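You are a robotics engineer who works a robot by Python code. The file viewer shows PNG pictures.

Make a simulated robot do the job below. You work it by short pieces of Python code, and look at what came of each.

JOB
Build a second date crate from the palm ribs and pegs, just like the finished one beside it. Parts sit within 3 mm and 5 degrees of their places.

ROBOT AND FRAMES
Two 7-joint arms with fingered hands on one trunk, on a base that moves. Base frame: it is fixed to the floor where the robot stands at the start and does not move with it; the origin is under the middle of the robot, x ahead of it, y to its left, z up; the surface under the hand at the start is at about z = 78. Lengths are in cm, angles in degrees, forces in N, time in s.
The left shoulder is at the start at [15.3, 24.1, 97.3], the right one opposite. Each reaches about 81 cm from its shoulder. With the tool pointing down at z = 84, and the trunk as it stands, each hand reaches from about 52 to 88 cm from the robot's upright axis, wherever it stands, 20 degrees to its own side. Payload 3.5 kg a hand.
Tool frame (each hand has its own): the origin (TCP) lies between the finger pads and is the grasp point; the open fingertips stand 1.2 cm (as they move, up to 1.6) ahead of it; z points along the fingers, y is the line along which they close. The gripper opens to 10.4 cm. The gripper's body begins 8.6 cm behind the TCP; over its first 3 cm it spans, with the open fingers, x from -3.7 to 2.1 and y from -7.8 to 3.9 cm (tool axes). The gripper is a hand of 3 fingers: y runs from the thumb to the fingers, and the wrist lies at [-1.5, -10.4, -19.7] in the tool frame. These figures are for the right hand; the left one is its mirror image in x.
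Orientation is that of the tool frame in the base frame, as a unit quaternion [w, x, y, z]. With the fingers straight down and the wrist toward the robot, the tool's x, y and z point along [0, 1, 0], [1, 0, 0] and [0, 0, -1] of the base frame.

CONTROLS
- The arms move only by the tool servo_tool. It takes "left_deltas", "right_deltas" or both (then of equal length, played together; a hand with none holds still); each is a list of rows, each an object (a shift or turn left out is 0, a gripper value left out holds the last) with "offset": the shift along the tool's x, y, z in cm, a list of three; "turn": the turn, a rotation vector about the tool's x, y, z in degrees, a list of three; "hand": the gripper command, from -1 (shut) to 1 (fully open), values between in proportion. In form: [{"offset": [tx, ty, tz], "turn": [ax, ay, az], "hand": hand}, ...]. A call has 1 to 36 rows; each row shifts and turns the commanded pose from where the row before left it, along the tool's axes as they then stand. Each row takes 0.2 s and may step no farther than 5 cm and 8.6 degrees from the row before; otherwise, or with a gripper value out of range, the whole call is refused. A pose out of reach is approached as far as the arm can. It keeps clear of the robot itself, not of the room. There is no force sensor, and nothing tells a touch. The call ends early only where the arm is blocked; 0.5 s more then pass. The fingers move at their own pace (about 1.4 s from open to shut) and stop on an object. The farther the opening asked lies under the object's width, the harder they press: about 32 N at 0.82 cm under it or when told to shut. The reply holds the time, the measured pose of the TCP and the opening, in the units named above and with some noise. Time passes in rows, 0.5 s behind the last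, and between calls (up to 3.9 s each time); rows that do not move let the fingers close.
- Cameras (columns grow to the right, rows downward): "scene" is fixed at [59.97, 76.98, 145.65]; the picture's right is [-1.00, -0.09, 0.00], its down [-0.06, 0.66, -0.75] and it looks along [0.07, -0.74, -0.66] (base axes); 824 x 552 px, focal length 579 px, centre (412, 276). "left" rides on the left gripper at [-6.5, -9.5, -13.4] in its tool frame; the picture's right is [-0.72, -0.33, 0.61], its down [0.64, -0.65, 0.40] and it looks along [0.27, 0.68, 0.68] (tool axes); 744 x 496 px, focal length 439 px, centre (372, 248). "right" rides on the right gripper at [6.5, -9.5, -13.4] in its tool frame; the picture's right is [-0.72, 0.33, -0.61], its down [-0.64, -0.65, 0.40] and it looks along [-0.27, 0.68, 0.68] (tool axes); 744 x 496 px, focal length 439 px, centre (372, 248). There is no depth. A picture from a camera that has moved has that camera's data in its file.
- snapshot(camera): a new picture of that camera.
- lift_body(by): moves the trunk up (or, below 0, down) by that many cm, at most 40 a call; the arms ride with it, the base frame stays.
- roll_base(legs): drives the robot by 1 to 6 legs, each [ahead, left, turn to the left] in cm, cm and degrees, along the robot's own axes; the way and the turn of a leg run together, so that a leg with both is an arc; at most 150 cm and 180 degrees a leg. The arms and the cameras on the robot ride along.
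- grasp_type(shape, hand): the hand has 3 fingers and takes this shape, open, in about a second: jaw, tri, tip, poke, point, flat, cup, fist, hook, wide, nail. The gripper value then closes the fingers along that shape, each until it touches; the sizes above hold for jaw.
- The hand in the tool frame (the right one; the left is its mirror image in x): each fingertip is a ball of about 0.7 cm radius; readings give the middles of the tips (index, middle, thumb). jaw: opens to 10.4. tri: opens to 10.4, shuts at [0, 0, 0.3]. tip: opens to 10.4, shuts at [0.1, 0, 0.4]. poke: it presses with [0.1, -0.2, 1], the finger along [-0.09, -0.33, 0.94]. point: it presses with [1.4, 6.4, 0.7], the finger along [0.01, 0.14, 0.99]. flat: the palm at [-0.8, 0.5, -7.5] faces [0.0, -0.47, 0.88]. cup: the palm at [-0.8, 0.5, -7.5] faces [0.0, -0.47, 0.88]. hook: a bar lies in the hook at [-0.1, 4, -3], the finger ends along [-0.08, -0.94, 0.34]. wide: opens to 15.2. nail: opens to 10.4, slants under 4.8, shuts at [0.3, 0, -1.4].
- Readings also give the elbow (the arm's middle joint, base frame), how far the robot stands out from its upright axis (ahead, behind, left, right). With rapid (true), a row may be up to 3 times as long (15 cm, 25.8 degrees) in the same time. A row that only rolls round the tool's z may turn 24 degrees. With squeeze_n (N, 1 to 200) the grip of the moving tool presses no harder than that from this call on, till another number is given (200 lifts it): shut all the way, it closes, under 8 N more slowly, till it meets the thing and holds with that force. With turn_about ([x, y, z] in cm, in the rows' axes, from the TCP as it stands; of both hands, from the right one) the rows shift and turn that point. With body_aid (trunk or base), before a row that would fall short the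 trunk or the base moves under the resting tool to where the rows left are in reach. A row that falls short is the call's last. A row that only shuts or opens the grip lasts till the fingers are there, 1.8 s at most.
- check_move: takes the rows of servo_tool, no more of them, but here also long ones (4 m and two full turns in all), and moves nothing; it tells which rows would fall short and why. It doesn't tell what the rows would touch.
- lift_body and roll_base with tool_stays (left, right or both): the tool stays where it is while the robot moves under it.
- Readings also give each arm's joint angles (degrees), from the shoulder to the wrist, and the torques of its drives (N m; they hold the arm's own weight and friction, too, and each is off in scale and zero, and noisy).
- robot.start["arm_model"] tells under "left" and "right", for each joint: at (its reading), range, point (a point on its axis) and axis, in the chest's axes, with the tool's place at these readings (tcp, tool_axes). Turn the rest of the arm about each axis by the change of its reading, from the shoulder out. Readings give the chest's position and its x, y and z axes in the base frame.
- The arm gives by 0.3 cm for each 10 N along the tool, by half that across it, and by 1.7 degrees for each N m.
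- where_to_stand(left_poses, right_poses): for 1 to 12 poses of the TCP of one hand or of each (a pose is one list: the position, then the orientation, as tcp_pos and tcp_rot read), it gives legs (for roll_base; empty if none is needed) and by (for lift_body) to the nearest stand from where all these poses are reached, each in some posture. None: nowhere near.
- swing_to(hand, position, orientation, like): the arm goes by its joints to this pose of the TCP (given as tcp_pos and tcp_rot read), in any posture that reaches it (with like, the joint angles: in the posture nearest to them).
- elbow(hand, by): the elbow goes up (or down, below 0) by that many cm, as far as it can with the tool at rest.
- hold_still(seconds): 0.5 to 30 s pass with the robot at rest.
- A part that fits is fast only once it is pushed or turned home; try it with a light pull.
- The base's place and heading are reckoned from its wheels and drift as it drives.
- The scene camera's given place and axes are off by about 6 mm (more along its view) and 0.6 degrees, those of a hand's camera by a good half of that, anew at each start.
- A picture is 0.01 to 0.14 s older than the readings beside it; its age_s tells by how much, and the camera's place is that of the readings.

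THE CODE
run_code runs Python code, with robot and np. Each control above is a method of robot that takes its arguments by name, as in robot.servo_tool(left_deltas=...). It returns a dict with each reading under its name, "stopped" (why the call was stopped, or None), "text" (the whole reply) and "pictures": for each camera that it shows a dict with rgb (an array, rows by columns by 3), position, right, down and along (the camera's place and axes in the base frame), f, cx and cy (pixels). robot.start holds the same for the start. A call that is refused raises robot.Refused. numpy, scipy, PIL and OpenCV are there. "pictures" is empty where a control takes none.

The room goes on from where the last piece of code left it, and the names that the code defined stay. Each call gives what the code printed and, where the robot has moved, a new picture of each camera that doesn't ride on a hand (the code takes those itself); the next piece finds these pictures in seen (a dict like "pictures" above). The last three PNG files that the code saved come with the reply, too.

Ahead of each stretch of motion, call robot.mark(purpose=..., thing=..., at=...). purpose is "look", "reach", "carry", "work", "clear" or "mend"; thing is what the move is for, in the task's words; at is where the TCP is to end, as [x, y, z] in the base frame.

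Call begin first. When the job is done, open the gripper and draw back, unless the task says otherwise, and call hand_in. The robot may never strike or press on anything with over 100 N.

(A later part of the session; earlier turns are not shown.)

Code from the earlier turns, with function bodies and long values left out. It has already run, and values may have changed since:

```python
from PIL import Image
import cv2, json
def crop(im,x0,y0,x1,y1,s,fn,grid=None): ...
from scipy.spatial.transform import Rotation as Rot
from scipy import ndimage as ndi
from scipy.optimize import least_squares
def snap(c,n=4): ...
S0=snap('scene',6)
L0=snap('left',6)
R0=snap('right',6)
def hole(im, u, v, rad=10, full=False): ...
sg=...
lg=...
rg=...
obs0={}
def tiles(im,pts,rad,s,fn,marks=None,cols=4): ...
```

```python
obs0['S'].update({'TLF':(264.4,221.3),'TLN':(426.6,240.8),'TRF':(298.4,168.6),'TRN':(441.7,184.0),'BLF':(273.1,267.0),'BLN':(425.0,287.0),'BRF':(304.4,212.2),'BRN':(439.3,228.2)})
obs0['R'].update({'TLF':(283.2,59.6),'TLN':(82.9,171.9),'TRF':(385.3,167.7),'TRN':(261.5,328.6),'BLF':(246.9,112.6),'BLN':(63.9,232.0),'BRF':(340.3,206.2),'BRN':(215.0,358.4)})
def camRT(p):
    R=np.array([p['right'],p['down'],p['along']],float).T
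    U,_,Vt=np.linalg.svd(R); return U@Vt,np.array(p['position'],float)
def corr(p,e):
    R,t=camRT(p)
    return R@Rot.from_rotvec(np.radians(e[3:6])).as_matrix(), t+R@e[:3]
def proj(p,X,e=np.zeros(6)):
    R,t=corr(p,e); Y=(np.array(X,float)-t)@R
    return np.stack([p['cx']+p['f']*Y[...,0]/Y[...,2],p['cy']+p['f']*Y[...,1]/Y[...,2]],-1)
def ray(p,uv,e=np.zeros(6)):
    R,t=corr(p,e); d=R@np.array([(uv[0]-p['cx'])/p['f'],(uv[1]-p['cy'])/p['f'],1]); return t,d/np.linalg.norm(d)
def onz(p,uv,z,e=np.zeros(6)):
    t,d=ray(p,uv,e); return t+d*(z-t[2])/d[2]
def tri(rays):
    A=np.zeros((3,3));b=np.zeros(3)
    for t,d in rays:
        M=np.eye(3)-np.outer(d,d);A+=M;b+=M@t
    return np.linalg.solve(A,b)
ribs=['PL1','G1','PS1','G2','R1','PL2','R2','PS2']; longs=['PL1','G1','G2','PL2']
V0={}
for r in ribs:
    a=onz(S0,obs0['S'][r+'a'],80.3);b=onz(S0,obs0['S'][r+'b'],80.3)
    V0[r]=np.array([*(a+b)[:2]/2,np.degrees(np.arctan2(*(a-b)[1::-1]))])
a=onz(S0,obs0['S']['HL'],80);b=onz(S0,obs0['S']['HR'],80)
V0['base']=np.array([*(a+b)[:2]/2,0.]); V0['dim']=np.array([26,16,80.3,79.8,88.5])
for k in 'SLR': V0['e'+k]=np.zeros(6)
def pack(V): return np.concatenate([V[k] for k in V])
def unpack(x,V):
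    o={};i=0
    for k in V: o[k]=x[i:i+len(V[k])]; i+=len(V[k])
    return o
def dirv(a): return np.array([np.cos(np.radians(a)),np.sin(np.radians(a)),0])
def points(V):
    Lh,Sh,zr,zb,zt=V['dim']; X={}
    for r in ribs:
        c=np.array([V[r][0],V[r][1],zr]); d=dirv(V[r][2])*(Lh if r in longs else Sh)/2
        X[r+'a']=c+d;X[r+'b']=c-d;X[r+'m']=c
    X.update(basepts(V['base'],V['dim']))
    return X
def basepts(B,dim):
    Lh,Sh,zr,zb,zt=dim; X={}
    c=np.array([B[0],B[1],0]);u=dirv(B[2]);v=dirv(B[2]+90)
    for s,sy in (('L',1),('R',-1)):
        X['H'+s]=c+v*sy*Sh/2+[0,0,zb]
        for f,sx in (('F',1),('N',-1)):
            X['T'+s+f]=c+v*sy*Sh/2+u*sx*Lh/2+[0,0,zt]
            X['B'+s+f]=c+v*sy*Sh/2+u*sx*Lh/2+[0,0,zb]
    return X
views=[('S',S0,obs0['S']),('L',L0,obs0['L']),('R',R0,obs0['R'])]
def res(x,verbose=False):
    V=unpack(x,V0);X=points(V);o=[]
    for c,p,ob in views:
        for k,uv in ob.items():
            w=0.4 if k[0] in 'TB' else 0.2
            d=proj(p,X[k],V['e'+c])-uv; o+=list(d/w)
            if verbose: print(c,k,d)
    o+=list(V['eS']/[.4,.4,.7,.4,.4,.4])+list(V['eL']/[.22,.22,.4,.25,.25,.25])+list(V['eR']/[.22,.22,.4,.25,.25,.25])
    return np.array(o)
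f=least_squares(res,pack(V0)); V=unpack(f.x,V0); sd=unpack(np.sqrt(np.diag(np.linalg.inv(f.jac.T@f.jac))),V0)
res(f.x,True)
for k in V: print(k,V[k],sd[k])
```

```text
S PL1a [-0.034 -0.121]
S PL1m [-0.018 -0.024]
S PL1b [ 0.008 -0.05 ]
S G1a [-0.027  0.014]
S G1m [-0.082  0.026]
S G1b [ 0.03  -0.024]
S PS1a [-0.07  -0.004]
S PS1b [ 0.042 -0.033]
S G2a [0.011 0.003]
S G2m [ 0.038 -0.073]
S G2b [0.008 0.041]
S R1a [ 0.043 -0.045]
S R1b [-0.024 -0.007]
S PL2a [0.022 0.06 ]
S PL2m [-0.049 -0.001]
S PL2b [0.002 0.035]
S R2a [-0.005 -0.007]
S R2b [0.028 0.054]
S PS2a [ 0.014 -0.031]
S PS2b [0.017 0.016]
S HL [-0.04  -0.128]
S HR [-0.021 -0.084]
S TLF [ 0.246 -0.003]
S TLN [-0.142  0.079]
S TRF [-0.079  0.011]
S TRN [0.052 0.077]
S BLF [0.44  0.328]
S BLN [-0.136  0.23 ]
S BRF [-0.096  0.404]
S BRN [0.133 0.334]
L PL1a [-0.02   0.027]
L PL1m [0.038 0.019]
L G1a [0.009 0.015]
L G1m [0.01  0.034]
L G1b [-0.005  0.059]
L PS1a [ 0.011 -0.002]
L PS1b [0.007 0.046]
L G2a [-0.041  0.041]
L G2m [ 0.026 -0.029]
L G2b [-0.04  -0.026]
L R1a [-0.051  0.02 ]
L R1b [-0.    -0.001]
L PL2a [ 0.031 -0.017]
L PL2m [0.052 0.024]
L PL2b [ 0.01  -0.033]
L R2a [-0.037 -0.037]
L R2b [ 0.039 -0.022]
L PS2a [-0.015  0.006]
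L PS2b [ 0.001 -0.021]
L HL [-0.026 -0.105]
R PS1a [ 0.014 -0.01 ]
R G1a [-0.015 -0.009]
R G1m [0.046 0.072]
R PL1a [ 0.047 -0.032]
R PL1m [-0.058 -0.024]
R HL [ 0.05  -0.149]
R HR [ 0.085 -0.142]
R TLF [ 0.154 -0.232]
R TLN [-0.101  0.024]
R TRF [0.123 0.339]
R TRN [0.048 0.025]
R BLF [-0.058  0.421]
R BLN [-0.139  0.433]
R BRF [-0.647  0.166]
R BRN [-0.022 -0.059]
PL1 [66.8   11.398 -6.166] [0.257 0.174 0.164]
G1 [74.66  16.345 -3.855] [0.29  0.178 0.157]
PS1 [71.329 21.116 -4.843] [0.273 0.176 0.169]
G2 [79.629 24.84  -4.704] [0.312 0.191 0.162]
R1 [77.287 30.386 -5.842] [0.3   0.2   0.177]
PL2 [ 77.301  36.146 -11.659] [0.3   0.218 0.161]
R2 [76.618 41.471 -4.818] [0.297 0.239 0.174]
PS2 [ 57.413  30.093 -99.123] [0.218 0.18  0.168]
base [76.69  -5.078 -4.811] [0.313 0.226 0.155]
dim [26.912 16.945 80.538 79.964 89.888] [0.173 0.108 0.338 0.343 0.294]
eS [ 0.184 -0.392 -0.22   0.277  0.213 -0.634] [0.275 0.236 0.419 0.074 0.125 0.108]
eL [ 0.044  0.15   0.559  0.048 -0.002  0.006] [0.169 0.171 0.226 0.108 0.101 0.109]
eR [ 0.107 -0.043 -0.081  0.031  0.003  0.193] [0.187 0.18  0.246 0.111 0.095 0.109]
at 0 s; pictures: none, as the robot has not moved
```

```python
eS=V['eS'];eL=V['eL'];eR=V['eR'];X=points(V)
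for k in ['TLF','TLN','TRF','TRN','HL','HR']: print(k,X[k])
print('table edge',[onz(S0,u,78.2,eS) for u in [(560,145),(562,330),(562,550),(333,123),(70,550)]])
print('base rim',[onz(S0,u,15,eS) for u in [(586,470),(600,420),(600,530),(680,392)]])
# hole diameters
for nm,p,g,rad,e in [('S',S0,sg,7,eS),('L',L0,lg,11,eL),('R',R0,rg,13,eR)]:
    o=[]
    for k,(u,v) in g.items():
        c,ax=hole(p['rgb'],u,v,rad,True)
        th=np.linspace(0,2*np.pi,60,endpoint=False)
        q=proj(p,X[k]+0.5*np.c_[np.cos(th),np.sin(th),0*th],e)
        a2=2*np.sqrt(2*np.linalg.eigvalsh(np.cov(q.T,bias=True)))
        o.append(ax/a2)
    print(nm,np.mean(o,0),np.array(o)[:,1])
# pegs
for a,b in [((521.3,346.8),(657.8,260)),((519.4,388.8),(568,314))]:
    print('peg head',tri([ray(S0,a,eS),ray(L0,b,eL)]))
for a,b in [((516.3,378.8),(672.8,294.5)),((512.8,421.6),(593,339.2))]:
    print('peg foot',tri([ray(S0,a,eS),ray(L0,b,eL)]))
def toolR(yaw):
    y=dirv(yaw); z=np.array([0,0,-1.]); return np.array([np.cross(y,z),y,z]).T
def quat(R):
    q=Rot.from_matrix(R).as_quat(); return [float(q[3]),float(q[0]),float(q[1]),float(q[2])]
def Rq(q): return Rot.from_quat([q[1],q[2],q[3],q[0]]).as_matrix()
def pose(p,yaw): return [float(a) for a in p]+quat(toolR(yaw))
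far=(X['TLF']+X['TRF'])/2; near=(X['TLN']+X['TRN'])/2
poses=[pose([*far[:2],81.5],-4.8),pose([*near[:2],81.5],-4.8),pose([*X['HL'][:2],83],-94.8),pose([*X['HR'][:2],83],-94.8),pose([76.6,41.5,80],-94.8),pose([57.4,30,80],-9),pose([79.6,24.8,80],-94.8),pose([49,28,90],-9)]
print(robot.where_to_stand(left_poses=poses)['text'])
for p in poses: print(p[:3],robot.where_to_stand(left_poses=[p])['text'])
```

```text
TLF [90.809  2.237 89.888]
TLN [63.992  4.494 89.888]
TRF [ 89.388 -14.649  89.888]
TRN [ 62.571 -12.392  89.888]
HL [77.401  3.365 79.964]
HR [ 75.98  -13.52   79.964]
table edge [array([ 35.862, -51.618,  78.2  ]), array([41.281, 10.34 , 78.2  ]), array([44.655, 45.809, 78.2  ]), array([ 92.256, -56.417,  78.2  ]), array([100.984,  51.599,  78.2  ])]
base rim [array([22.695, -3.654, 15.   ]), array([ 17.06 , -19.049,  15.   ]), array([21.417, 11.409, 15.   ]), array([ -6.76 , -30.913,  15.   ])]
S [1.053 1.055] [1.027 1.008 1.057 1.044 1.027 1.057 1.05  1.088 1.046 1.034 1.083 1.073 1.068 1.026 1.048 1.068 1.078 1.082 1.065 1.065 1.052 1.062]
L [1.042 1.057] [1.054 1.042 1.051 1.048 1.05  1.059 1.064 1.079 1.051 1.046 1.084 1.054 1.057 1.041 1.026 1.066 1.073 1.066 1.066 1.058]
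R [1.089 1.103] [1.108 1.103 1.103 1.097 1.094 1.113 1.103]
peg head [49.928 24.896 89.353]
peg head [50.473 31.871 89.441]
peg foot [49.727 24.987 82.866]
peg foot [50.415 31.897 82.655]
legs: None
by: None
[90.09883218401961, -6.206109719681352, 81.5] legs: [[15.0, 0.0, 0.0], [0.0, 0.0, -30.0]]
by: 0.0
[63.28156162548652, -3.948989906033124, 81.5] legs: []
by: 0.0
[77.4007972164011, 3.3652278816251107, 83.0] legs: [[15.0, 7.5, 0.0], [0.0, 0.0, -15.0]]
by: 0.0
[75.97959659310503, -13.520327507339587, 83.0] legs: [[7.5, -7.5, 0.0], [0.0, 0.0, -30.0]]
by: 0.0
[76.6, 41.5, 80.0] legs: [[15.0, 15.0, 0.0], [0.0, 0.0, -15.0]]
by: 0.0
[57.4, 30.0, 80.0] legs: []
by: 0.0
[79.6, 24.8, 80.0] legs: [[15.0, 7.5, 0.0], [0.0, 0.0, -15.0]]
by: 0.0
[49.0, 28.0, 90.0] legs: []
by: 0.0
at 0 s; pictures: scene
```

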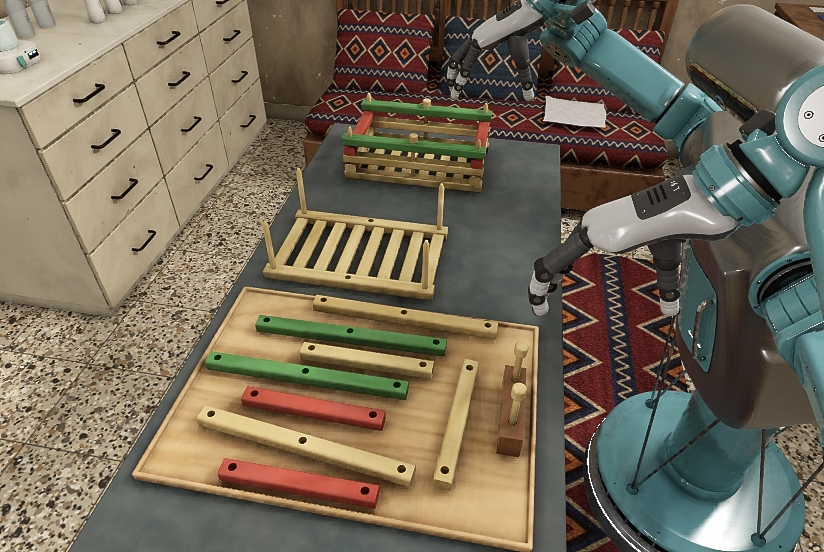

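```python
AM=robot.start['arm_model']; st=robot.start
CH_p=np.array(st['chest position']); CH_R=np.array(st['chest axes']).T
def rodr(a,t):
    K=np.array([[0,-a[2],a[1]],[a[2],0,-a[0]],[-a[1],a[0],0]]); return np.eye(3)+np.sin(t)*K+(1-np.cos(t))*K@K
ARM={}
for h in ['left','right']:
    m=AM[h]; ax=np.array(m['axis']); ax/=np.linalg.norm(ax,axis=1)[:,None]
    ARM[h]=dict(at=np.array(m['at']),rg=np.array(m['range']),pt=np.array(m['point']),ax=ax,tcp=np.array(m['tcp']),R=np.array(m['tool_axes']).T)
def fk(h,q,full=False):
    m=ARM[h];R=np.eye(3);t=np.zeros(3);P=[];A=[]
    for i in range(7):
        P.append(R@m['pt'][i]+t);A.append(R@m['ax'][i])
        Ri=rodr(m['ax'][i],np.radians(q[i]-m['at'][i])); t=t+R@(m['pt'][i]-Ri@m['pt'][i]); R=R@Ri
    if full: return R@m['tcp']+t,R@m['R'],np.array(P),np.array(A)
    return R@m['tcp']+t,R@m['R']
p,R=fk('left',st['left_joint angles']); print(CH_R@p+CH_p,CH_R@R)
def ik(h,p,R,q0,margin=3,iters=60):
    m=ARM[h];q=np.array(q0,float);lo=m['rg'][:,0]+margin;hi=m['rg'][:,1]-margin
    q=np.clip(q,lo,hi)
    for it in range(iters):
        pp,RR,P,A=fk(h,q,True)
        e=np.r_[p-pp,20*Rot.from_matrix(R@RR.T).as_rotvec()]
        if np.linalg.norm(e)<0.02: break
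        J=np.vstack([np.cross(A,pp-P).T,20*A.T]); free=np.ones(7,bool)
        for k in range(3):
            Jf=J*free; dq=np.degrees(Jf.T@np.linalg.solve(Jf@Jf.T+1.0*np.eye(6),e))
            bad=((q<=lo+1e-6)&(dq<0))|((q>=hi-1e-6)&(dq>0))
            if not bad.any(): break
            free&=~bad
        dq*=min(1,20/max(1e-9,abs(dq).max())); q=np.clip(q+dq,lo,hi)
    return q,np.linalg.norm(e)
def tochest(p,R,stand,chp=CH_p,chR=CH_R):
    Rz=rodr([0,0,1],np.radians(stand[2])); c=Rz@chp+[stand[0],stand[1],0]; C=Rz@chR
    return C.T@(np.array(p)-c),C.T@R
for h in ['left']:
    _,_,Pj,_=fk(h,ARM[h]['at'],True); print(np.linalg.norm(Pj[3]-Pj[1]),np.linalg.norm(Pj[5]-Pj[3]), np.linalg.norm(Pj[5]-ARM[h]['tcp']))
    for e in [2,10,20,30,40,60]:
        q=ARM[h]['at'].copy();q[3]=e;_,_,Pj,_=fk(h,q,True);print(e,np.linalg.norm(Pj[5]-Pj[1]))
def drawsegs(p,segs,e,box,s,fn,col=(255,0,255)):
    x0,y0,x1,y1=box
    a=cv2.resize(np.ascontiguousarray(p['rgb'][y0:y1,x0:x1]),None,fx=s,fy=s,interpolation=cv2.INTER_CUBIC)
    for sgm in segs:
        q=(proj(p,np.array(sgm),e)-[x0,y0])*s-0.5
        cv2.polylines(a,[np.round(q*16).astype(np.int32)],False,col,1,cv2.LINE_AA,4)
    Image.fromarray(a).save(fn)
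def boxsegs(c,R,L,W,H):
    # c = centre of top face; R columns: along, across, up
    s=[]
    for z in (0,-H):
        s.append([c+R@np.array([a*L/2,b*W/2,z]) for a,b in [(1,1),(1,-1),(-1,-1),(-1,1),(1,1)]])
    for a,b in [(1,1),(1,-1),(-1,-1),(-1,1)]: s.append([c+R@np.array([a*L/2,b*W/2,z]) for z in (0,-H)])
    return s
segs=[]
for r in ribs: segs+=boxsegs(X[r+'m'],rodr([0,0,1],np.radians(V[r][2])),(27 if r in longs else 17)+3,2.4,1.8)
drawsegs(L0,segs,eL,(440,120,744,360),5,'a.png')
drawsegs(R0,segs,eR,(0,0,200,200),6,'b.png')
```

```text
[ 45.318  36.881 109.38 ] [[-0.002  1.    -0.001]
 [ 1.     0.002 -0.   ]
 [-0.    -0.001 -1.   ]]
30.297532902861914 27.987745532643387 22.373602749669082
2 58.09287452300674
10 58.28141239621633
20 58.118444436280036
30 57.513864043228686
40 56.47229499287899
60 53.1133510316107
at 0 s; pictures: a.png, b.png
```

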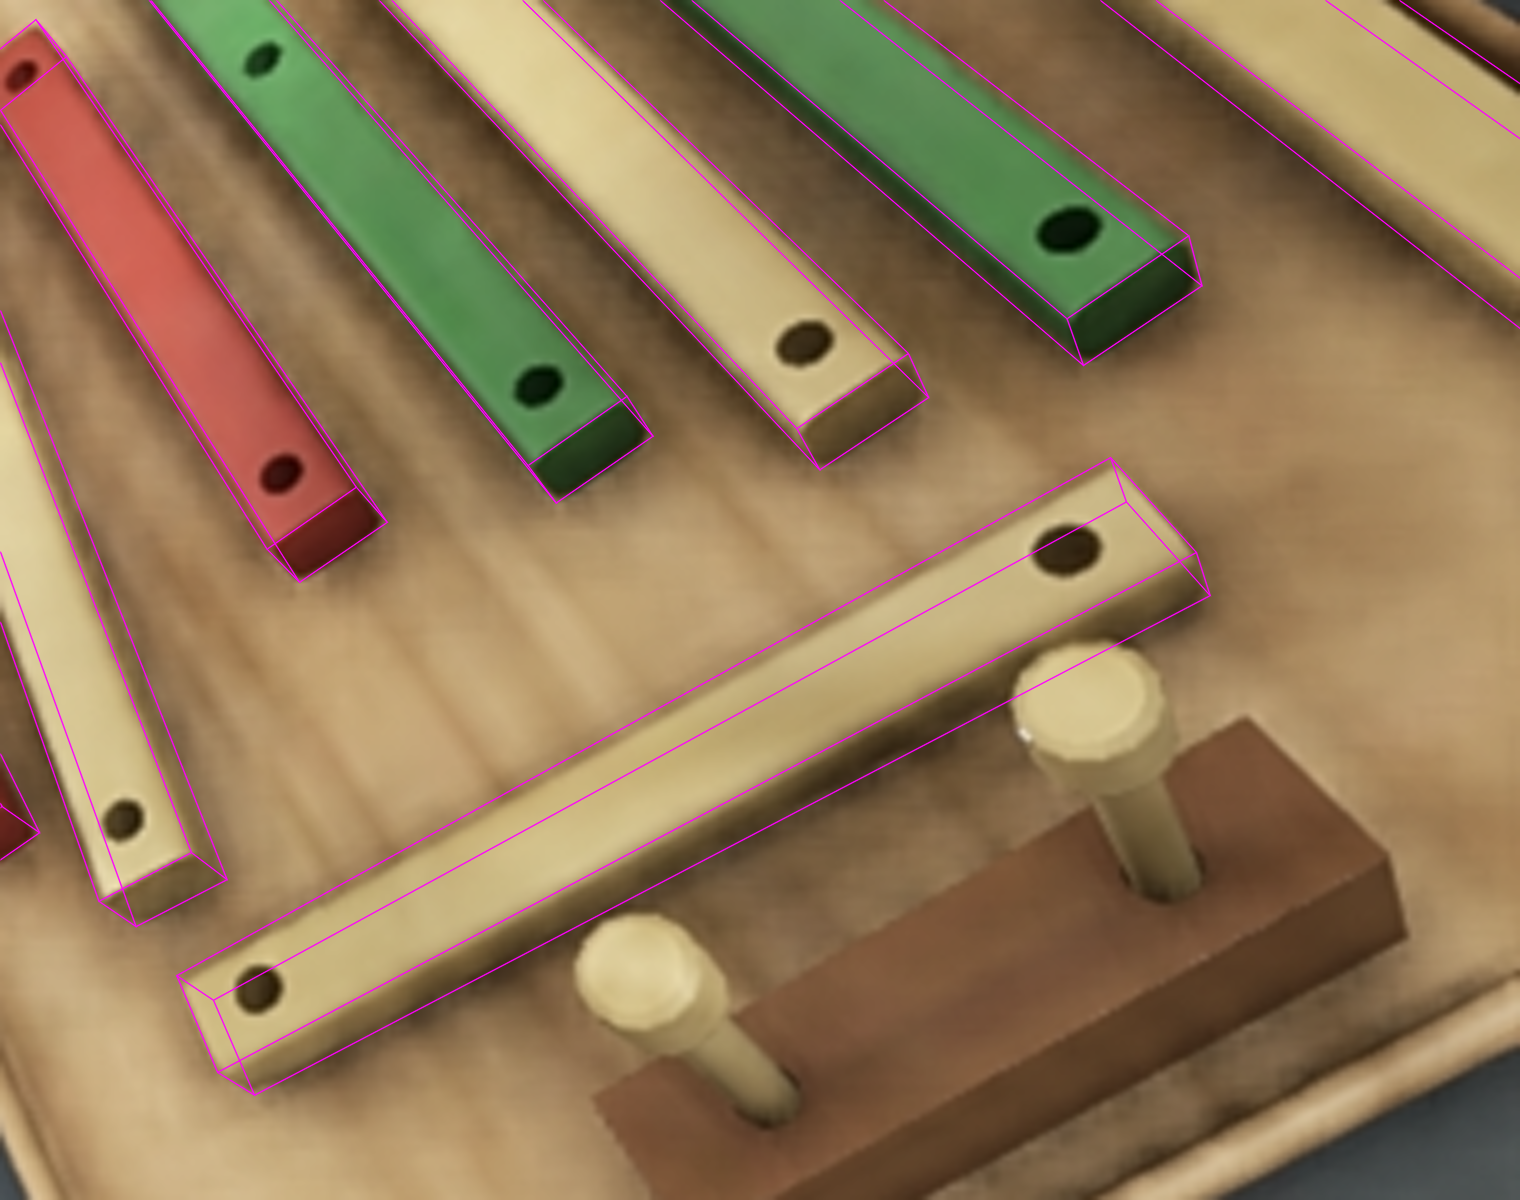

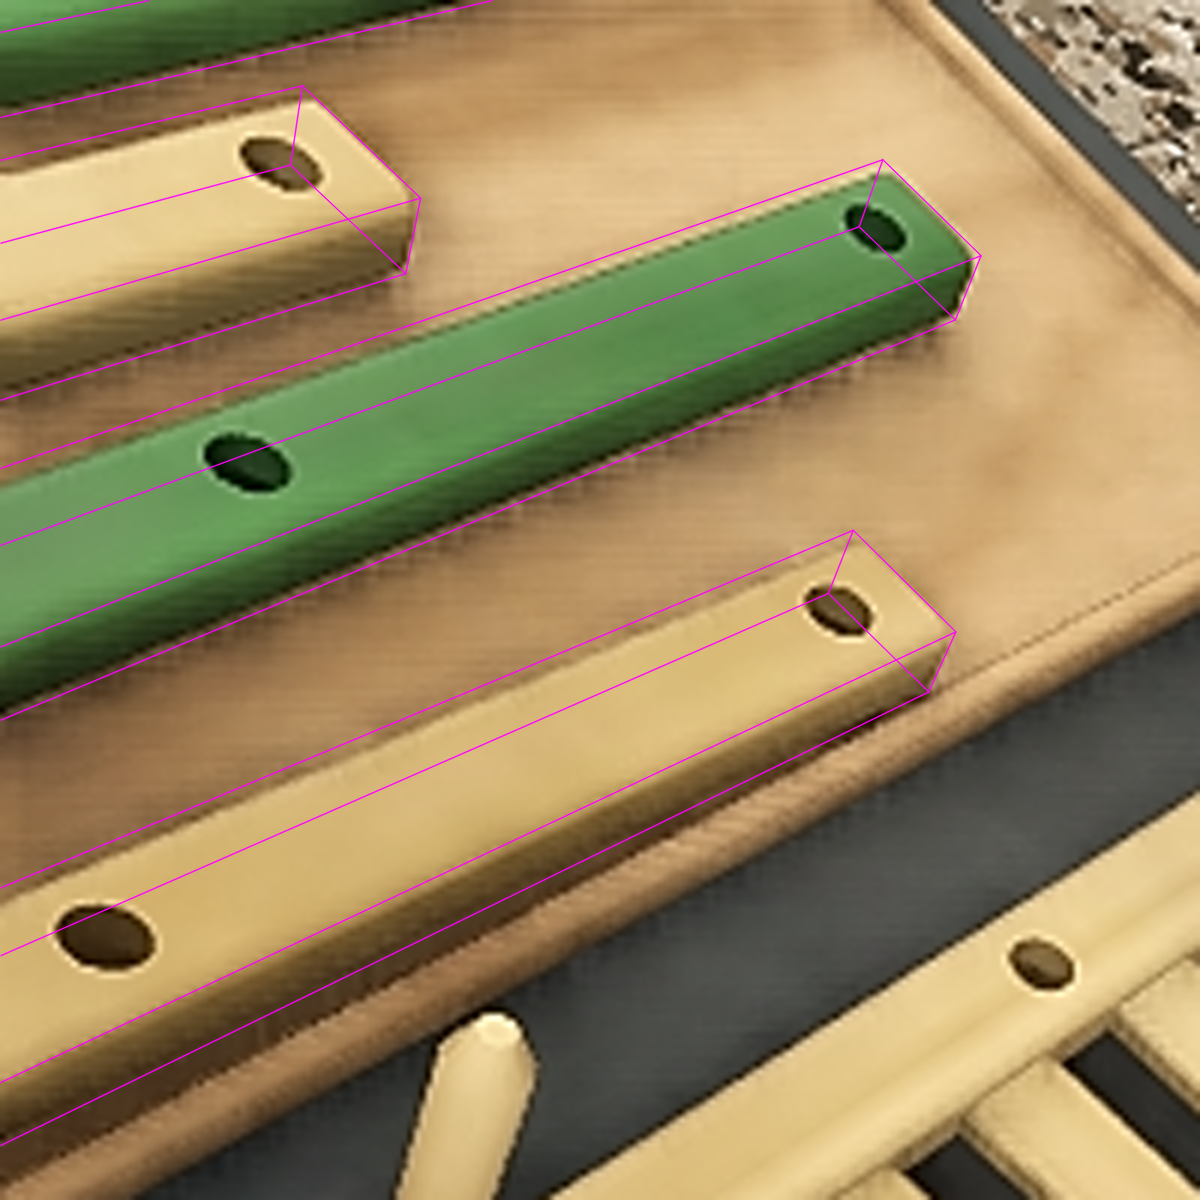

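```python
import time
tg={'PS2':([57.4,30.1],-9.1,(80,93)),'PS1':([71.3,21.1],-94.8,(80,93)),'PL1':([66.8,11.4],-96,(80,93)),'PL2':([77.3,36.1],-101.7,(80,93)),'R2':([76.6,41.5],-94.8,(80,88)),'G2':([79.6,24.8],-94.8,(80,93)),
'far':(far[:2],-4.8,(81,93)),'near':(near[:2],-4.8,(81,93)),'HL':(X['HL'][:2],-94.8,(83,100)),'HR':(X['HR'][:2],-94.8,(83,100)),'peg1':([49.8,24.9],-60,(88.5,100)),'peg2':([50.4,31.9],-60,(88.5,100))}
seeds=[np.array(st['left_joint angles']),np.array([90,40,-50,60,80,-80,30.]),np.array([100,60,-80,60,90,-90,0.])]
def best(h,p,R,stand,margin=6):
    pc,Rc=tochest(p,R,stand); b=None
    for s in seeds:
        q,e=ik(h,pc,Rc,s,margin,40)
        if b is None or e<b[1]: b=(q,e)
        if e<0.1: break
    return b
t0=time.time()
for stand in [(14,0,-5),(14,5,-15),(14,10,-25),(12,8,-30),(12,12,-35),(10,10,-30),(10,14,-40),(8,14,-40),(10,18,-50)]:
    o=[]
    for k,(xy,yaw,zs) in tg.items():
        es=[best('left',[*xy,z],toolR(yaw),stand)[1] for z in zs]
        if max(es)>0.1: o.append('%s %.1f/%.1f'%(k,*es))
    print(stand,o)
print(time.time()-t0)
```

```text
(14, 0, -5) ['PS2 4.6/1.1', 'peg1 3.2/0.0']
(14, 5, -15) ['PS2 7.2/3.2', 'peg1 5.8/0.0', 'peg2 2.0/0.0']
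(14, 10, -25) ['PS2 9.2/4.8', 'peg1 7.9/0.6', 'peg2 3.8/0.0']
(12, 8, -30) ['PS2 6.9/3.0', 'peg1 5.4/0.0', 'peg2 1.0/0.0']
(12, 12, -35) ['PS2 8.3/4.1', 'peg1 6.9/0.0', 'peg2 2.5/0.0']
(10, 10, -30) ['PS2 6.9/3.0', 'PL2 0.0/0.8', 'peg1 5.5/0.0', 'peg2 1.5/0.0']
(10, 14, -40) ['PS2 7.6/3.6', 'peg1 6.2/0.0', 'peg2 2.3/0.0']
(8, 14, -40) ['PS2 6.6/2.8', 'peg1 5.2/0.0', 'peg2 1.2/0.0']
(10, 18, -50) ['PS2 8.7/3.6', 'peg1 6.2/0.0', 'peg2 5.4/0.9']
2.8299248218536377
at 0 s; pictures: none, as the robot has not moved
```

```python
from scipy.optimize import minimize
def maxmargin(h,p,R,stand):
    lastq=None;m0=-1
    for m in (1,5,10,15,20):
        q,e=best(h,p,R,stand,m)
        if e>0.1: break
        lastq=q;m0=m
    return m0,lastq
def wdist(p,R,stand):
    pc,Rc=tochest(p,R,stand); return np.linalg.norm(pc+Rc@[1.5,-10.4,-19.7]-ARM['left']['pt'][1])
tg2=dict(tg); tg2['peg1']=([49.8,24.9],-95,(88.5,99)); tg2['peg2']=([50.4,31.9],-95,(88.5,99))
tg2['R1']=([77.3,30.4],-95,(80,90));tg2['G1']=([74.7,16.3],-95,(80,90))
for stand in [(0,0,0),(14,0,-5),(13,2,-10),(12,2,-15),(10,2,-20),(8,4,-30)]:
    print(stand)
    for k,(xy,yaw,zs) in tg2.items():
        print('  ',k,[(maxmargin('left',[*xy,z],toolR(yaw),stand)[0],round(wdist([*xy,z],toolR(yaw),stand),1)) for z in zs],end='')
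    print()
for k,(xy,yaw,zs) in tg2.items():
    print(k,maxmargin('left',[*xy,zs[0]],toolR(yaw),(13,2,-10))[1],maxmargin('left',[*xy,zs[1]],toolR(yaw),(13,2,-10))[1])
```

```text
(0, 0, 0)
   PS2 [(20, np.float64(33.5)), (20, np.float64(36.8))]   PS1 [(-1, np.float64(59.0)), (-1, np.float64(60.9))]   PL1 [(20, np.float64(54.3)), (20, np.float64(56.4))]   PL2 [(-1, np.float64(69.3)), (-1, np.float64(70.9))]   R2 [(-1, np.float64(69.6)), (-1, np.float64(70.3))]   G2 [(-1, np.float64(67.7)), (-1, np.float64(69.4))]   far [(-1, np.float64(70.5)), (-1, np.float64(72.1))]   near [(20, np.float64(45.8)), (20, np.float64(48.2))]   HL [(-1, np.float64(65.6)), (-1, np.float64(69.1))]   HR [(-1, np.float64(69.0)), (-1, np.float64(72.4))]   peg1 [(20, np.float64(40.1)), (20, np.float64(44.2))]   peg2 [(20, np.float64(43.1)), (15, np.float64(46.9))]   R1 [(-1, np.float64(66.6)), (-1, np.float64(67.7))]   G1 [(-1, np.float64(62.0)), (-1, np.float64(63.2))]
(14, 0, -5)
   PS2 [(-1, np.float64(19.4)), (1, np.float64(24.7))]   PS1 [(20, np.float64(43.4)), (20, np.float64(46.0))]   PL1 [(20, np.float64(38.2)), (20, np.float64(41.1))]   PL2 [(20, np.float64(54.9)), (5, np.float64(57.0))]   R2 [(20, np.float64(56.0)), (10, np.float64(56.9))]   G2 [(20, np.float64(52.3)), (20, np.float64(54.4))]   far [(20, np.float64(55.5)), (15, np.float64(57.5))]   near [(20, np.float64(32.8)), (20, np.float64(36.1))]   HL [(20, np.float64(49.7)), (20, np.float64(54.2))]   HR [(20, np.float64(54.0)), (10, np.float64(58.3))]   peg1 [(5, np.float64(26.7)), (15, np.float64(32.5))]   peg2 [(15, np.float64(31.0)), (10, np.float64(36.1))]   R1 [(20, np.float64(51.8)), (20, np.float64(53.2))]   G1 [(20, np.float64(46.1)), (20, np.float64(47.7))]
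(13, 2, -10)
   PS2 [(-1, np.float64(18.5)), (1, np.float64(23.9))]   PS1 [(20, np.float64(42.4)), (20, np.float64(45.1))]   PL1 [(20, np.float64(37.3)), (20, np.float64(40.3))]   PL2 [(20, np.float64(53.9)), (10, np.float64(56.0))]   R2 [(20, np.float64(55.0)), (10, np.float64(55.9))]   G2 [(20, np.float64(51.3)), (20, np.float64(53.5))]   far [(20, np.float64(54.9)), (20, np.float64(56.9))]   near [(20, np.float64(32.5)), (20, np.float64(35.8))]   HL [(20, np.float64(48.9)), (20, np.float64(53.5))]   HR [(20, np.float64(53.5)), (15, np.float64(57.7))]   peg1 [(5, np.float64(25.8)), (15, np.float64(31.7))]   peg2 [(15, np.float64(30.2)), (10, np.float64(35.3))]   R1 [(20, np.float64(50.8)), (20, np.float64(52.2))]   G1 [(20, np.float64(45.2)), (20, np.float64(46.8))]
(12, 2, -15)
   PS2 [(-1, np.float64(18.9)), (1, np.float64(24.3))]   PS1 [(20, np.float64(42.0)), (20, np.float64(44.7))]   PL1 [(20, np.float64(36.6)), (20, np.float64(39.6))]   PL2 [(20, np.float64(54.0)), (5, np.float64(56.1))]   R2 [(20, np.float64(55.3)), (10, np.float64(56.2))]   G2 [(20, np.float64(51.0)), (20, np.float64(53.2))]   far [(20, np.float64(53.4)), (20, np.float64(55.4))]   near [(15, np.float64(30.7)), (20, np.float64(34.2))]   HL [(20, np.float64(47.8)), (20, np.float64(52.5))]   HR [(20, np.float64(51.9)), (20, np.float64(56.3))]   peg1 [(5, np.float64(26.1)), (15, np.float64(32.0))]   peg2 [(15, np.float64(30.8)), (10, np.float64(35.9))]   R1 [(20, np.float64(50.7)), (20, np.float64(52.1))]   G1 [(20, np.float64(44.6)), (20, np.float64(46.2))]
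(10, 2, -20)
   PS2 [(-1, np.float64(20.4)), (1, np.float64(25.5))]   PS1 [(20, np.float64(42.9)), (20, np.float64(45.5))]   PL1 [(20, np.float64(37.0)), (20, np.float64(40.0))]   PL2 [(15, np.float64(55.2)), (1, np.float64(57.3))]   R2 [(15, np.float64(56.6)), (5, np.float64(57.5))]   G2 [(20, np.float64(51.9)), (20, np.float64(54.1))]   far [(20, np.float64(52.9)), (20, np.float64(55.0))]   near [(10, np.float64(29.6)), (20, np.float64(33.2))]   HL [(20, np.float64(47.9)), (20, np.float64(52.6))]   HR [(20, np.float64(51.4)), (20, np.float64(55.8))]   peg1 [(5, np.float64(27.5)), (15, np.float64(33.1))]   peg2 [(20, np.float64(32.4)), (10, np.float64(37.2))]   R1 [(20, np.float64(51.8)), (15, np.float64(53.2))]   G1 [(20, np.float64(45.2)), (20, np.float64(46.8))]
(8, 4, -30)
   PS2 [(-1, np.float64(21.5)), (5, np.float64(26.3))]   PS1 [(20, np.float64(42.9)), (20, np.float64(45.5))]   PL1 [(20, np.float64(36.5)), (20, np.float64(39.6))]   PL2 [(10, np.float64(55.7)), (-1, np.float64(57.8))]   R2 [(10, np.float64(57.4)), (-1, np.float64(58.3))]   G2 [(20, np.float64(52.0)), (10, np.float64(54.2))]   far [(20, np.float64(51.3)), (20, np.float64(53.5))]   near [(5, np.float64(27.6)), (15, np.float64(31.4))]   HL [(20, np.float64(47.0)), (20, np.float64(51.8))]   HR [(20, np.float64(49.9)), (20, np.float64(54.4))]   peg1 [(10, np.float64(28.3)), (10, np.float64(33.8))]   peg2 [(10, np.float64(33.5)), (10, np.float64(38.2))]   R1 [(20, np.float64(52.1)), (10, np.float64(53.5))]   G1 [(20, np.float64(44.9)), (20, np.float64(46.6))]
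PS2 None [137.702  98.904 -68.218 143.     99.314 -95.471  45.552]
PS1 [109.77   67.8   -82.812  97.991 120.627 -74.164 -57.571] [120.761  62.06  -72.717  90.074 124.218 -91.541 -47.991]
PL1 [109.582  60.507 -82.517 111.718 113.178 -65.49  -38.634] [121.139  55.363 -72.382 103.828 121.977 -81.63  -31.573]
PL2 [120.457  61.754 -99.916  55.91  131.414 -95.    -96.086] [ 148.336   50.214 -133.785   43.33   152.236 -105.     -98.507]
R2 [ 125.752   64.772 -109.598   50.183  135.407  -95.     -99.363] [ 134.755   61.163 -108.454   44.193  133.649 -105.     -94.962]
G2 [109.651  55.857 -81.191  67.987 121.508 -84.73  -72.716] [133.078  50.193 -96.054  57.985 132.121 -95.    -70.078]
far [116.646   5.047 -92.279  50.973  64.784 -69.154  56.366] [127.852  -1.019 -88.013  36.784  72.825 -76.789  44.188]
near [127.508  18.38  -97.052 123.819  66.523 -93.113 110.858] [142.973  19.493 -89.263 115.731  84.92  -94.407 100.327]
HL [111.874  35.392 -79.421  77.486 113.038 -73.125 -44.41 ] [128.302  25.64  -71.938  58.219 117.346 -92.815 -41.951]
HR [113.439   8.08  -80.745  58.395 107.9   -68.545 -37.103] [131.628  -5.486 -71.67   27.61  112.279 -89.004 -43.688]
peg1 [128.347 101.547 -76.494 138.826 135.992 -83.794 -40.548] [135.238  87.796 -62.306 125.44  146.171 -96.266 -26.016]
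peg2 [130.715 108.861 -79.444 129.    136.325 -95.414 -53.173] [ 107.445   97.559  -38.698  116.732  147.298 -105.     -40.668]
R1 [110.274  63.727 -82.566  70.172 123.493 -87.609 -77.724] [132.874  59.87  -98.86   64.122 131.975 -95.    -74.993]
G1 [108.977  57.024 -81.361  89.799 118.173 -73.837 -55.106] [117.716  53.551 -74.907  84.617 120.602 -86.248 -48.885]
at 0 s; pictures: none, as the robot has not moved
```

```python
tp=np.array(st['left_tcp_pos']);tR=Rq(st['left_tcp_rot'])
segs=[]
for y in range(-12,9,2): segs.append([tp+tR@[0,y,z] for z in (2,-16)])
for z in range(-16,3,2): segs.append([tp+tR@[0,y,z] for y in (-12,8)])
drawsegs(S0,segs,eS,(510,130,800,340),5,'a.png',(255,255,0))
tp2=np.array(st['right_tcp_pos'])
segs=[]
for y in range(-12,9,2): segs.append([tp2+tR@[0,y,z] for z in (2,-16)])
for z in range(-16,3,2): segs.append([tp2+tR@[0,y,z] for y in (-12,8)])
drawsegs(S0,segs,eS,(430,0,610,120),7,'b.png',(255,255,0))
for yaw in (-9.1,-189.1):
    for stand in [(0,0,0),(13,2,-12)]:
        seeds=[np.array(st['left_joint angles']),np.array([90,40,-50,60,80,-80,30.]),np.array([110,70,-90,60,140,-90,-120.])]
        print(yaw,stand,[maxmargin('left',[57.4,30.1,z],toolR(yaw),stand) for z in (80,93)],[maxmargin('left',[*near[:2],z],toolR(yaw+4.3),stand) for z in (81,93)])
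```

```text
-9.1 (0, 0, 0) [(20, array([114.878,  73.089, -88.528, 121.275,  68.24 , -65.163,  44.05 ])), (20, array([128.101,  67.656, -78.669, 113.138,  83.848, -82.164,  37.389]))] [(20, array([121.012,   7.696, -94.951,  87.805,  62.849, -78.165,  79.637])), (20, array([132.803,   5.991, -88.296,  79.787,  75.168, -84.454,  70.057]))]
-9.1 (13, 2, -12) [(-1, None), (-1, None)] [(15, array([125.934,  21.327, -95.691, 126.101,  65.897, -95.617, 111.364])), (20, array([146.41 ,  22.204, -92.574, 117.953,  87.011, -92.273, 101.635]))]
-189.1 (0, 0, 0) [(5, array([ 133.636,   27.348, -130.396,   63.28 ,  131.518, -109.871, -164.308])), (-1, None)] [(-1, None), (-1, None)]
-189.1 (13, 2, -12) [(5, array([ 154.785,   69.984, -135.621,  117.657,  125.933, -106.598, -134.375])), (-1, None)] [(20, array([ 128.331,   10.12 , -109.603,   73.871,  144.   ,  -95.   , -115.51 ])), (5, array([ 136.322,    8.281, -100.58 ,   64.556,  149.211, -110.   , -110.187]))]
at 0 s; pictures: a.png, b.png
```

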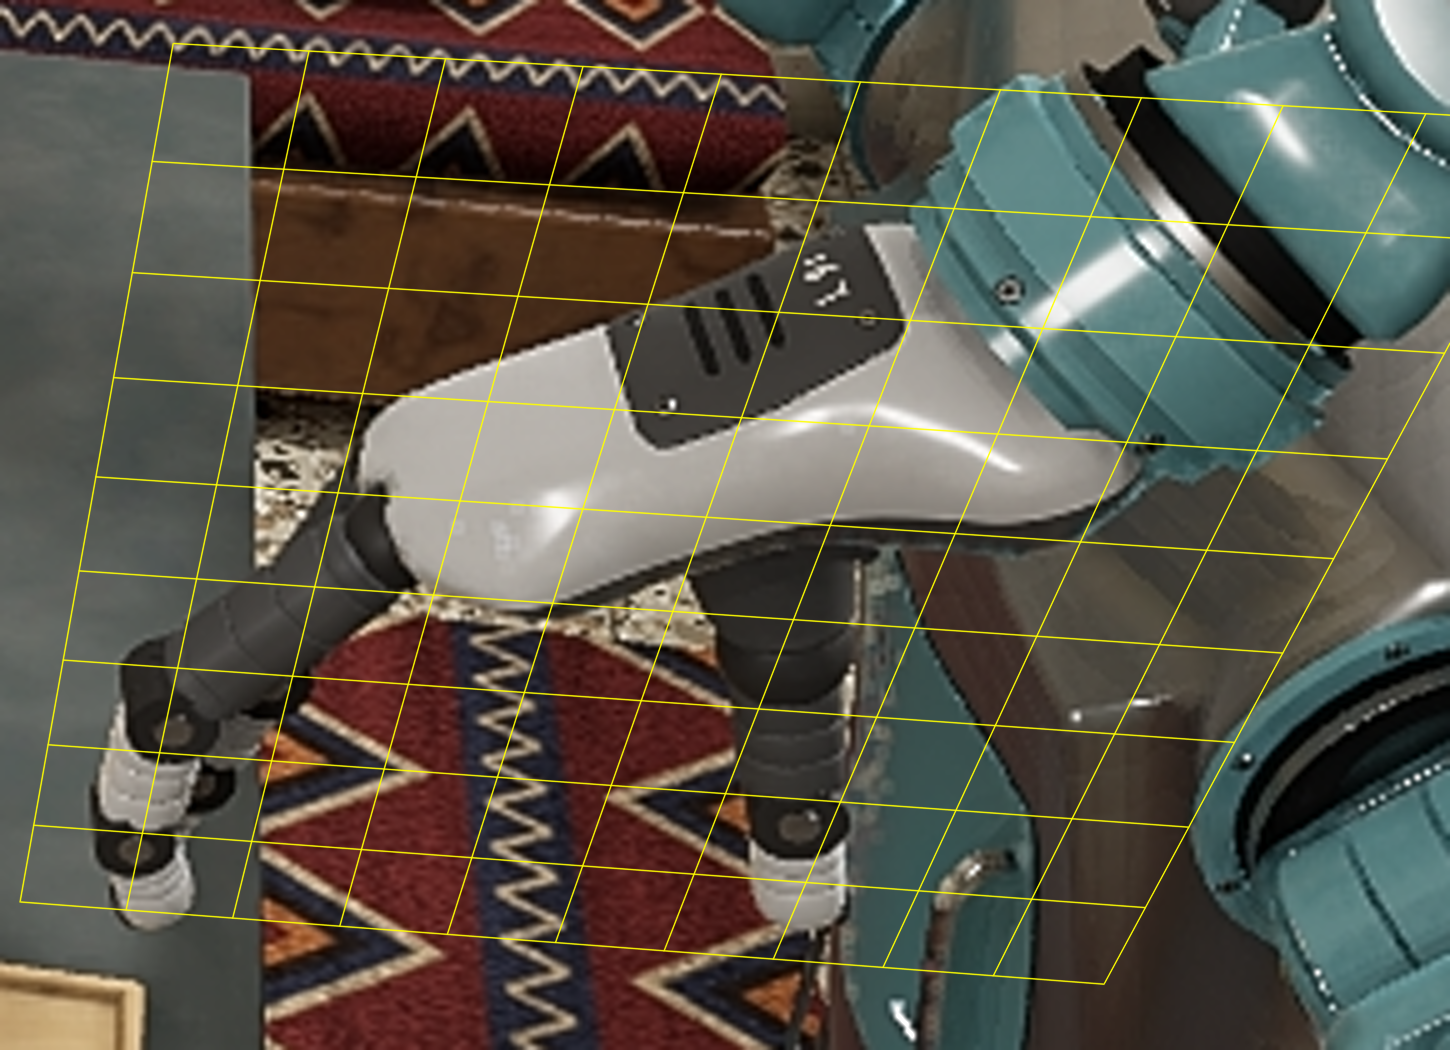

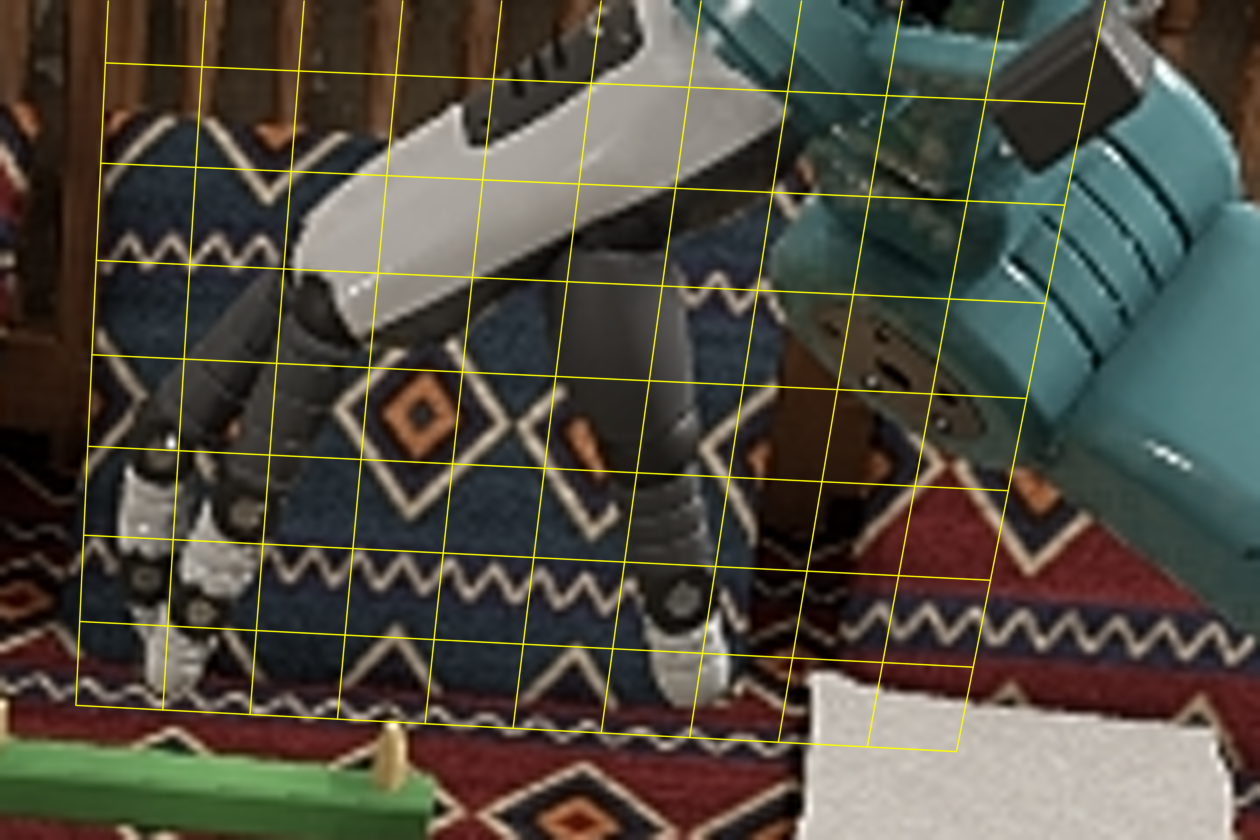

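```python
from scipy.spatial.transform import Slerp
from scipy.interpolate import PchipInterpolator
CMD={h:[np.array(st[h+'_tcp_pos'],float),toolR(0),1.0] for h in ('left','right')}
LAST=dict(st)
def hv(gap): return float(np.clip(gap/5.2-1,-1,1))
def rows_from(h,poses):
    p,R,g=CMD[h];rows=[]
    for P_,R_,G_ in poses:
        rows.append({'offset':[float(a) for a in R.T@(P_-p)],'turn':[float(a) for a in np.degrees(Rot.from_matrix(R.T@R_).as_rotvec())],'hand':float(G_)})
        p,R=P_,R_
    return rows
def path(h,wps,v=3.5,w=7.5,n=None,ease=True):
    # wps: list of (pos, R or yaw or None, hand or None); smooth path through them
    p,R,g=CMD[h];Ps=[p];Rs=[R];Gs=[g]
    for a,b,c in wps:
        Ps.append(np.array(a,float));Rs.append(Rs[-1] if b is None else (toolR(b) if np.isscalar(b) else b));Gs.append(Gs[-1] if c is None else c)
    T=[0]
    for i in range(1,len(Ps)):
        T.append(T[-1]+max(np.linalg.norm(Ps[i]-Ps[i-1])/v,np.degrees(Rot.from_matrix(Rs[i-1].T@Rs[i]).magnitude())/w,1e-3))
    T=np.array(T)
    fp=PchipInterpolator(T,np.array(Ps)) if len(T)>2 else (lambda t:Ps[0]+(Ps[1]-Ps[0])*t/T[1])
    fr=Slerp(T,Rot.from_matrix(Rs))
    N=n or int(np.ceil(T[-1]))+(2 if ease and T[-1]>2 else 0)
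    while True:
        wt=np.ones(N)
        if ease and N>=5: wt[0]=0.45;wt[-1]=0.3;wt[1]=0.9;wt[-2]=0.7
        ts=np.minimum(np.cumsum(wt)/wt.sum()*T[-1],T[-1])
        poses=[(np.array(fp(t)),fr(t).as_matrix(),float(np.interp(t,T,Gs))) for t in ts]
        rows=rows_from(h,poses)
        if all(np.linalg.norm(r['offset'])<4.95 and np.linalg.norm(r['turn'])<8.55 for r in rows): return poses
        N+=1
def meas(h,r=None):
    r=r or LAST; return np.array(r[h+'_tcp_pos'],float),Rq(r[h+'_tcp_rot'])
def report(r,hs=('left',)):
    global LAST
    LAST=r
    print('t',r['time_s'],'stopped',r['stopped'],'chest',r['chest position'])
    for h in hs:
        p,R=meas(h,r)
        print(h,'pos',p,'cmd',CMD[h][0],'rot err(base)',np.degrees(Rot.from_matrix(R@CMD[h][1].T).as_rotvec()),'gap',r[h+'_finger_gap'])
        print('  tips',r[h+'_fingertips'],'q',r[h+'_joint angles'],'tau',r[h+'_joint torques'],'elbow',r[h+'_elbow'])
def go(left=None,right=None,check=False,**kw):
    a={}
    if left: a['left_deltas']=rows_from('left',left)
    if right: a['right_deltas']=rows_from('right',right)
    if check: print(robot.check_move(**a)['text']); return
    r=robot.servo_tool(**a,**kw)
    if left: CMD['left']=list(left[-1])
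    if right: CMD['right']=list(right[-1])
    report(r,[h for h,x in (('left',left),('right',right)) if x]); return r
def campose(h,p,R):
    s=1 if h=='right' else -1
    base=L0 if h=='left' else R0
    p0=np.array(st[h+'_tcp_pos']);R0_=toolR(0);Rc,tc=camRT(base)
    Rr=R@R0_.T@Rc; t=p+R@R0_.T@(tc-p0)
    return dict(position=t,right=Rr[:,0],down=Rr[:,1],along=Rr[:,2],f=base['f'],cx=372,cy=248)
def drive_pose(p,R,s):
    Rz=rodr([0,0,1],np.radians(s[2])); return Rz@p+[s[0],s[1],0],Rz@R
T4=np.array([X[k] for k in ['TLF','TLN','TRF','TRN']])
for p,yaw in [((48,-26,102),20),((48,-26,102),35),((50,-24,102),30),((50,-24,102),45)]:
    p=np.array(p,float)
    print(p,yaw,proj(campose('right',p,toolR(yaw)),T4).round().tolist(),proj(campose('right',*drive_pose(p,toolR(yaw),(13,2,-12))),T4).round().tolist())
```

```text
[ 48. -26. 102.] 20 [[372.0, -1.0], [179.0, -31.0], [441.0, 110.0], [282.0, 141.0]] [[215.0, -119.0], [-123.0, -171.0], [321.0, 17.0], [80.0, 65.0]]
[ 48. -26. 102.] 35 [[444.0, 73.0], [277.0, 20.0], [494.0, 179.0], [334.0, 174.0]] [[325.0, -40.0], [74.0, -111.0], [393.0, 79.0], [174.0, 78.0]]
[ 50. -24. 102.] 30 [[421.0, 60.0], [238.0, 18.0], [478.0, 171.0], [311.0, 186.0]] [[286.0, -56.0], [-9.0, -119.0], [368.0, 72.0], [126.0, 96.0]]
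[ 50. -24. 102.] 45 [[482.0, 131.0], [318.0, 66.0], [523.0, 243.0], [352.0, 219.0]] [[374.0, 16.0], [146.0, -66.0], [428.0, 132.0], [206.0, 109.0]]
at 0 s; pictures: none, as the robot has not moved
```

```python
STAND=(13,2,-12)
def tR(yaw,tilt,roll=0): return toolR(yaw)@rodr([1,0,0],np.radians(tilt))@rodr([0,1,0],np.radians(roll))
seedsR=[np.array(st['right_joint angles']),np.array([90,40,-50,60,80,-80,30.])]
for p,yaw,tilt,roll in [((52,-26,106),20,-20,0),((52,-26,106),25,-20,10),((52,-26,106),30,-25,0),((52,-26,106),20,-20,-10),((50,-28,106),30,-25,10)]:
    p=np.array(p,float);R=tR(yaw,tilt,roll)
    pc,Rc=tochest(p,R,(0,0,0));q,e=ik('right',pc,Rc,seedsR[0],5)
    print(p,yaw,tilt,roll,R[:,2],proj(campose('right',p,R),T4).round().tolist(),proj(campose('right',*drive_pose(p,R,STAND)),T4).round().tolist(),q.round(),round(e,2))
```

```text
[ 52. -26. 106.] 20 -20 0 [ 0.321  0.117 -0.94 ] [[253.0, 122.0], [44.0, 90.0], [326.0, 217.0], [158.0, 251.0]] [[91.0, 19.0], [-337.0, -59.0], [201.0, 136.0], [-95.0, 179.0]] [119.  66. -42. 122.  87. -89.  36.] 0.0
[ 52. -26. 106.] 25 -20 10 [ 0.232  0.3   -0.925] [[303.0, 172.0], [118.0, 160.0], [377.0, 254.0], [210.0, 290.0]] [[160.0, 100.0], [-146.0, 80.0], [254.0, 187.0], [1.0, 238.0]] [110.  69. -36. 115.  98. -82.  28.] 0.02
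[ 52. -26. 106.] 30 -25 0 [ 0.366  0.211 -0.906] [[281.0, 182.0], [97.0, 137.0], [344.0, 273.0], [178.0, 283.0]] [[147.0, 87.0], [-181.0, 2.0], [231.0, 189.0], [-38.0, 194.0]] [111.  72. -37. 121.  94. -77.  24.] 0.0
[ 52. -26. 106.] 20 -20 -10 [ 0.376 -0.048 -0.925] [[230.0, 81.0], [7.0, 13.0], [298.0, 191.0], [126.0, 211.0]] [[62.0, -62.0], [-495.0, -262.0], [177.0, 89.0], [-162.0, 98.0]] [124.  63. -47. 125.  81. -94.  37.] 0.0
[ 50. -28. 106.] 30 -25 10 [ 0.274  0.358 -0.893] [[311.0, 203.0], [142.0, 178.0], [378.0, 279.0], [219.0, 294.0]] [[183.0, 133.0], [-76.0, 97.0], [264.0, 212.0], [36.0, 232.0]] [102.  79. -30. 117. 108. -72.  17.] 0.0
at 0 s; pictures: none, as the robot has not moved
```

```python
pR=np.array([51,-27,106.]);RR=tR(42,-22,5)
print(proj(campose('right',pR,RR),T4).round().tolist(),proj(campose('right',*drive_pose(pR,RR,STAND)),T4).round().tolist())
c=V['PS2']; yaw=c[2]+90
lp=path('left',[([54.5,31.5,97],yaw*0.75,hv(4.5)),([c[0],c[1],87],yaw,hv(4.0))],v=3.2)
rp=path('right',[(pR,RR,1.0)],n=len(lp))
print(len(lp),len(rp)); print(np.array([a[0] for a in lp]))
go(lp,rp,check=True)
```

```text
[[360.0, 221.0], [200.0, 174.0], [415.0, 308.0], [248.0, 296.0]] [[248.0, 137.0], [24.0, 77.0], [311.0, 223.0], [91.0, 210.0]]
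11 11
[[ 46.461  36.264 108.528]
 [ 48.19   35.194 106.747]
 [ 49.958  34.112 104.653]
 [ 51.552  33.156 102.451]
 [ 52.957  32.339 100.153]
 [ 54.161  31.676  97.772]
 [ 55.18   31.151  95.294]
 [ 56.079  30.693  92.656]
 [ 56.834  30.33   89.882]
 [ 57.26   30.149  87.874]
 [ 57.413  30.093  87.   ]]
every row is in reach
left fingertips at the last pose, as now bent (base frame): [[62.9, 28.6, 86.8], [63.2, 30.2, 86.7], [51.4, 31.0, 86.9]]
right fingertips at the last pose, as now bent (base frame): [[54.7, -22.9, 107.8], [55.9, -24.0, 107.6], [47.0, -30.6, 103.5]]
at 0 s; pictures: scene
```

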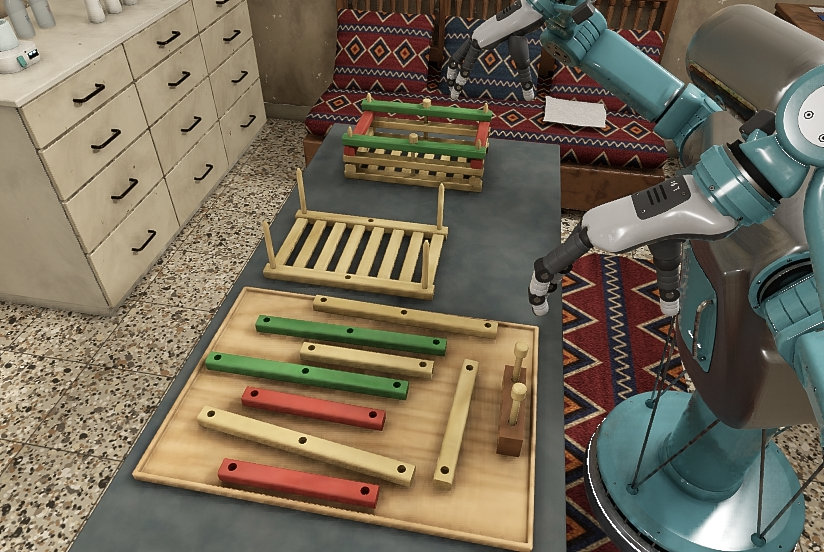

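```python
robot.mark(purpose='reach',thing='plain short palm rib',at=[float(c[0]),float(c[1]),80.0])
r=go(lp,rp)
L1=snap('left');R1v=snap('right');S1=snap('scene')
Image.fromarray(L1['rgb']).save('l.png');Image.fromarray(R1v['rgb']).save('r.png')
print(L1['position'],campose('left',*meas('left'))['position'])
```

```text
t 2.6 stopped None chest [13.48, -0.07, 98.09]
left pos [57.14 30.05 87.1 ] cmd [57.413 30.093 87.   ] rot err(base) [ 0.074 -0.087 -0.209] gap 4.09
  tips [[-0.58, 2.68, 0.35], [1.14, 2.68, 0.39], [-0.01, -2.79, 0.37]] q [117.4, 71.1, -77.5, 118.8, 76.8, -75.9, 39.8] tau [11.64, -0.5, 6.9, -0.92, -0.3, 0.42, 0.01] elbow [27.41, 51.58, 99.12]
right pos [ 50.92 -26.98 105.95] cmd [ 51. -27. 106.] rot err(base) [ 0.155 -0.319  0.243] gap 10.34
  tips [[0.57, 5.82, 0.36], [-1.03, 5.86, 0.43], [-0.05, -5.94, 0.19]] q [114.0, 74.5, -43.7, 110.4, 113.6, -74.6, 4.1] tau [6.0, -0.75, 4.76, -0.9, 0.07, 1.05, 0.18] elbow [25.04, -52.4, 99.82]
[ 46.87  25.16 100.42] [ 46.466  25.145 100.637]
at 3 s; pictures: scene, l.png, r.png
```

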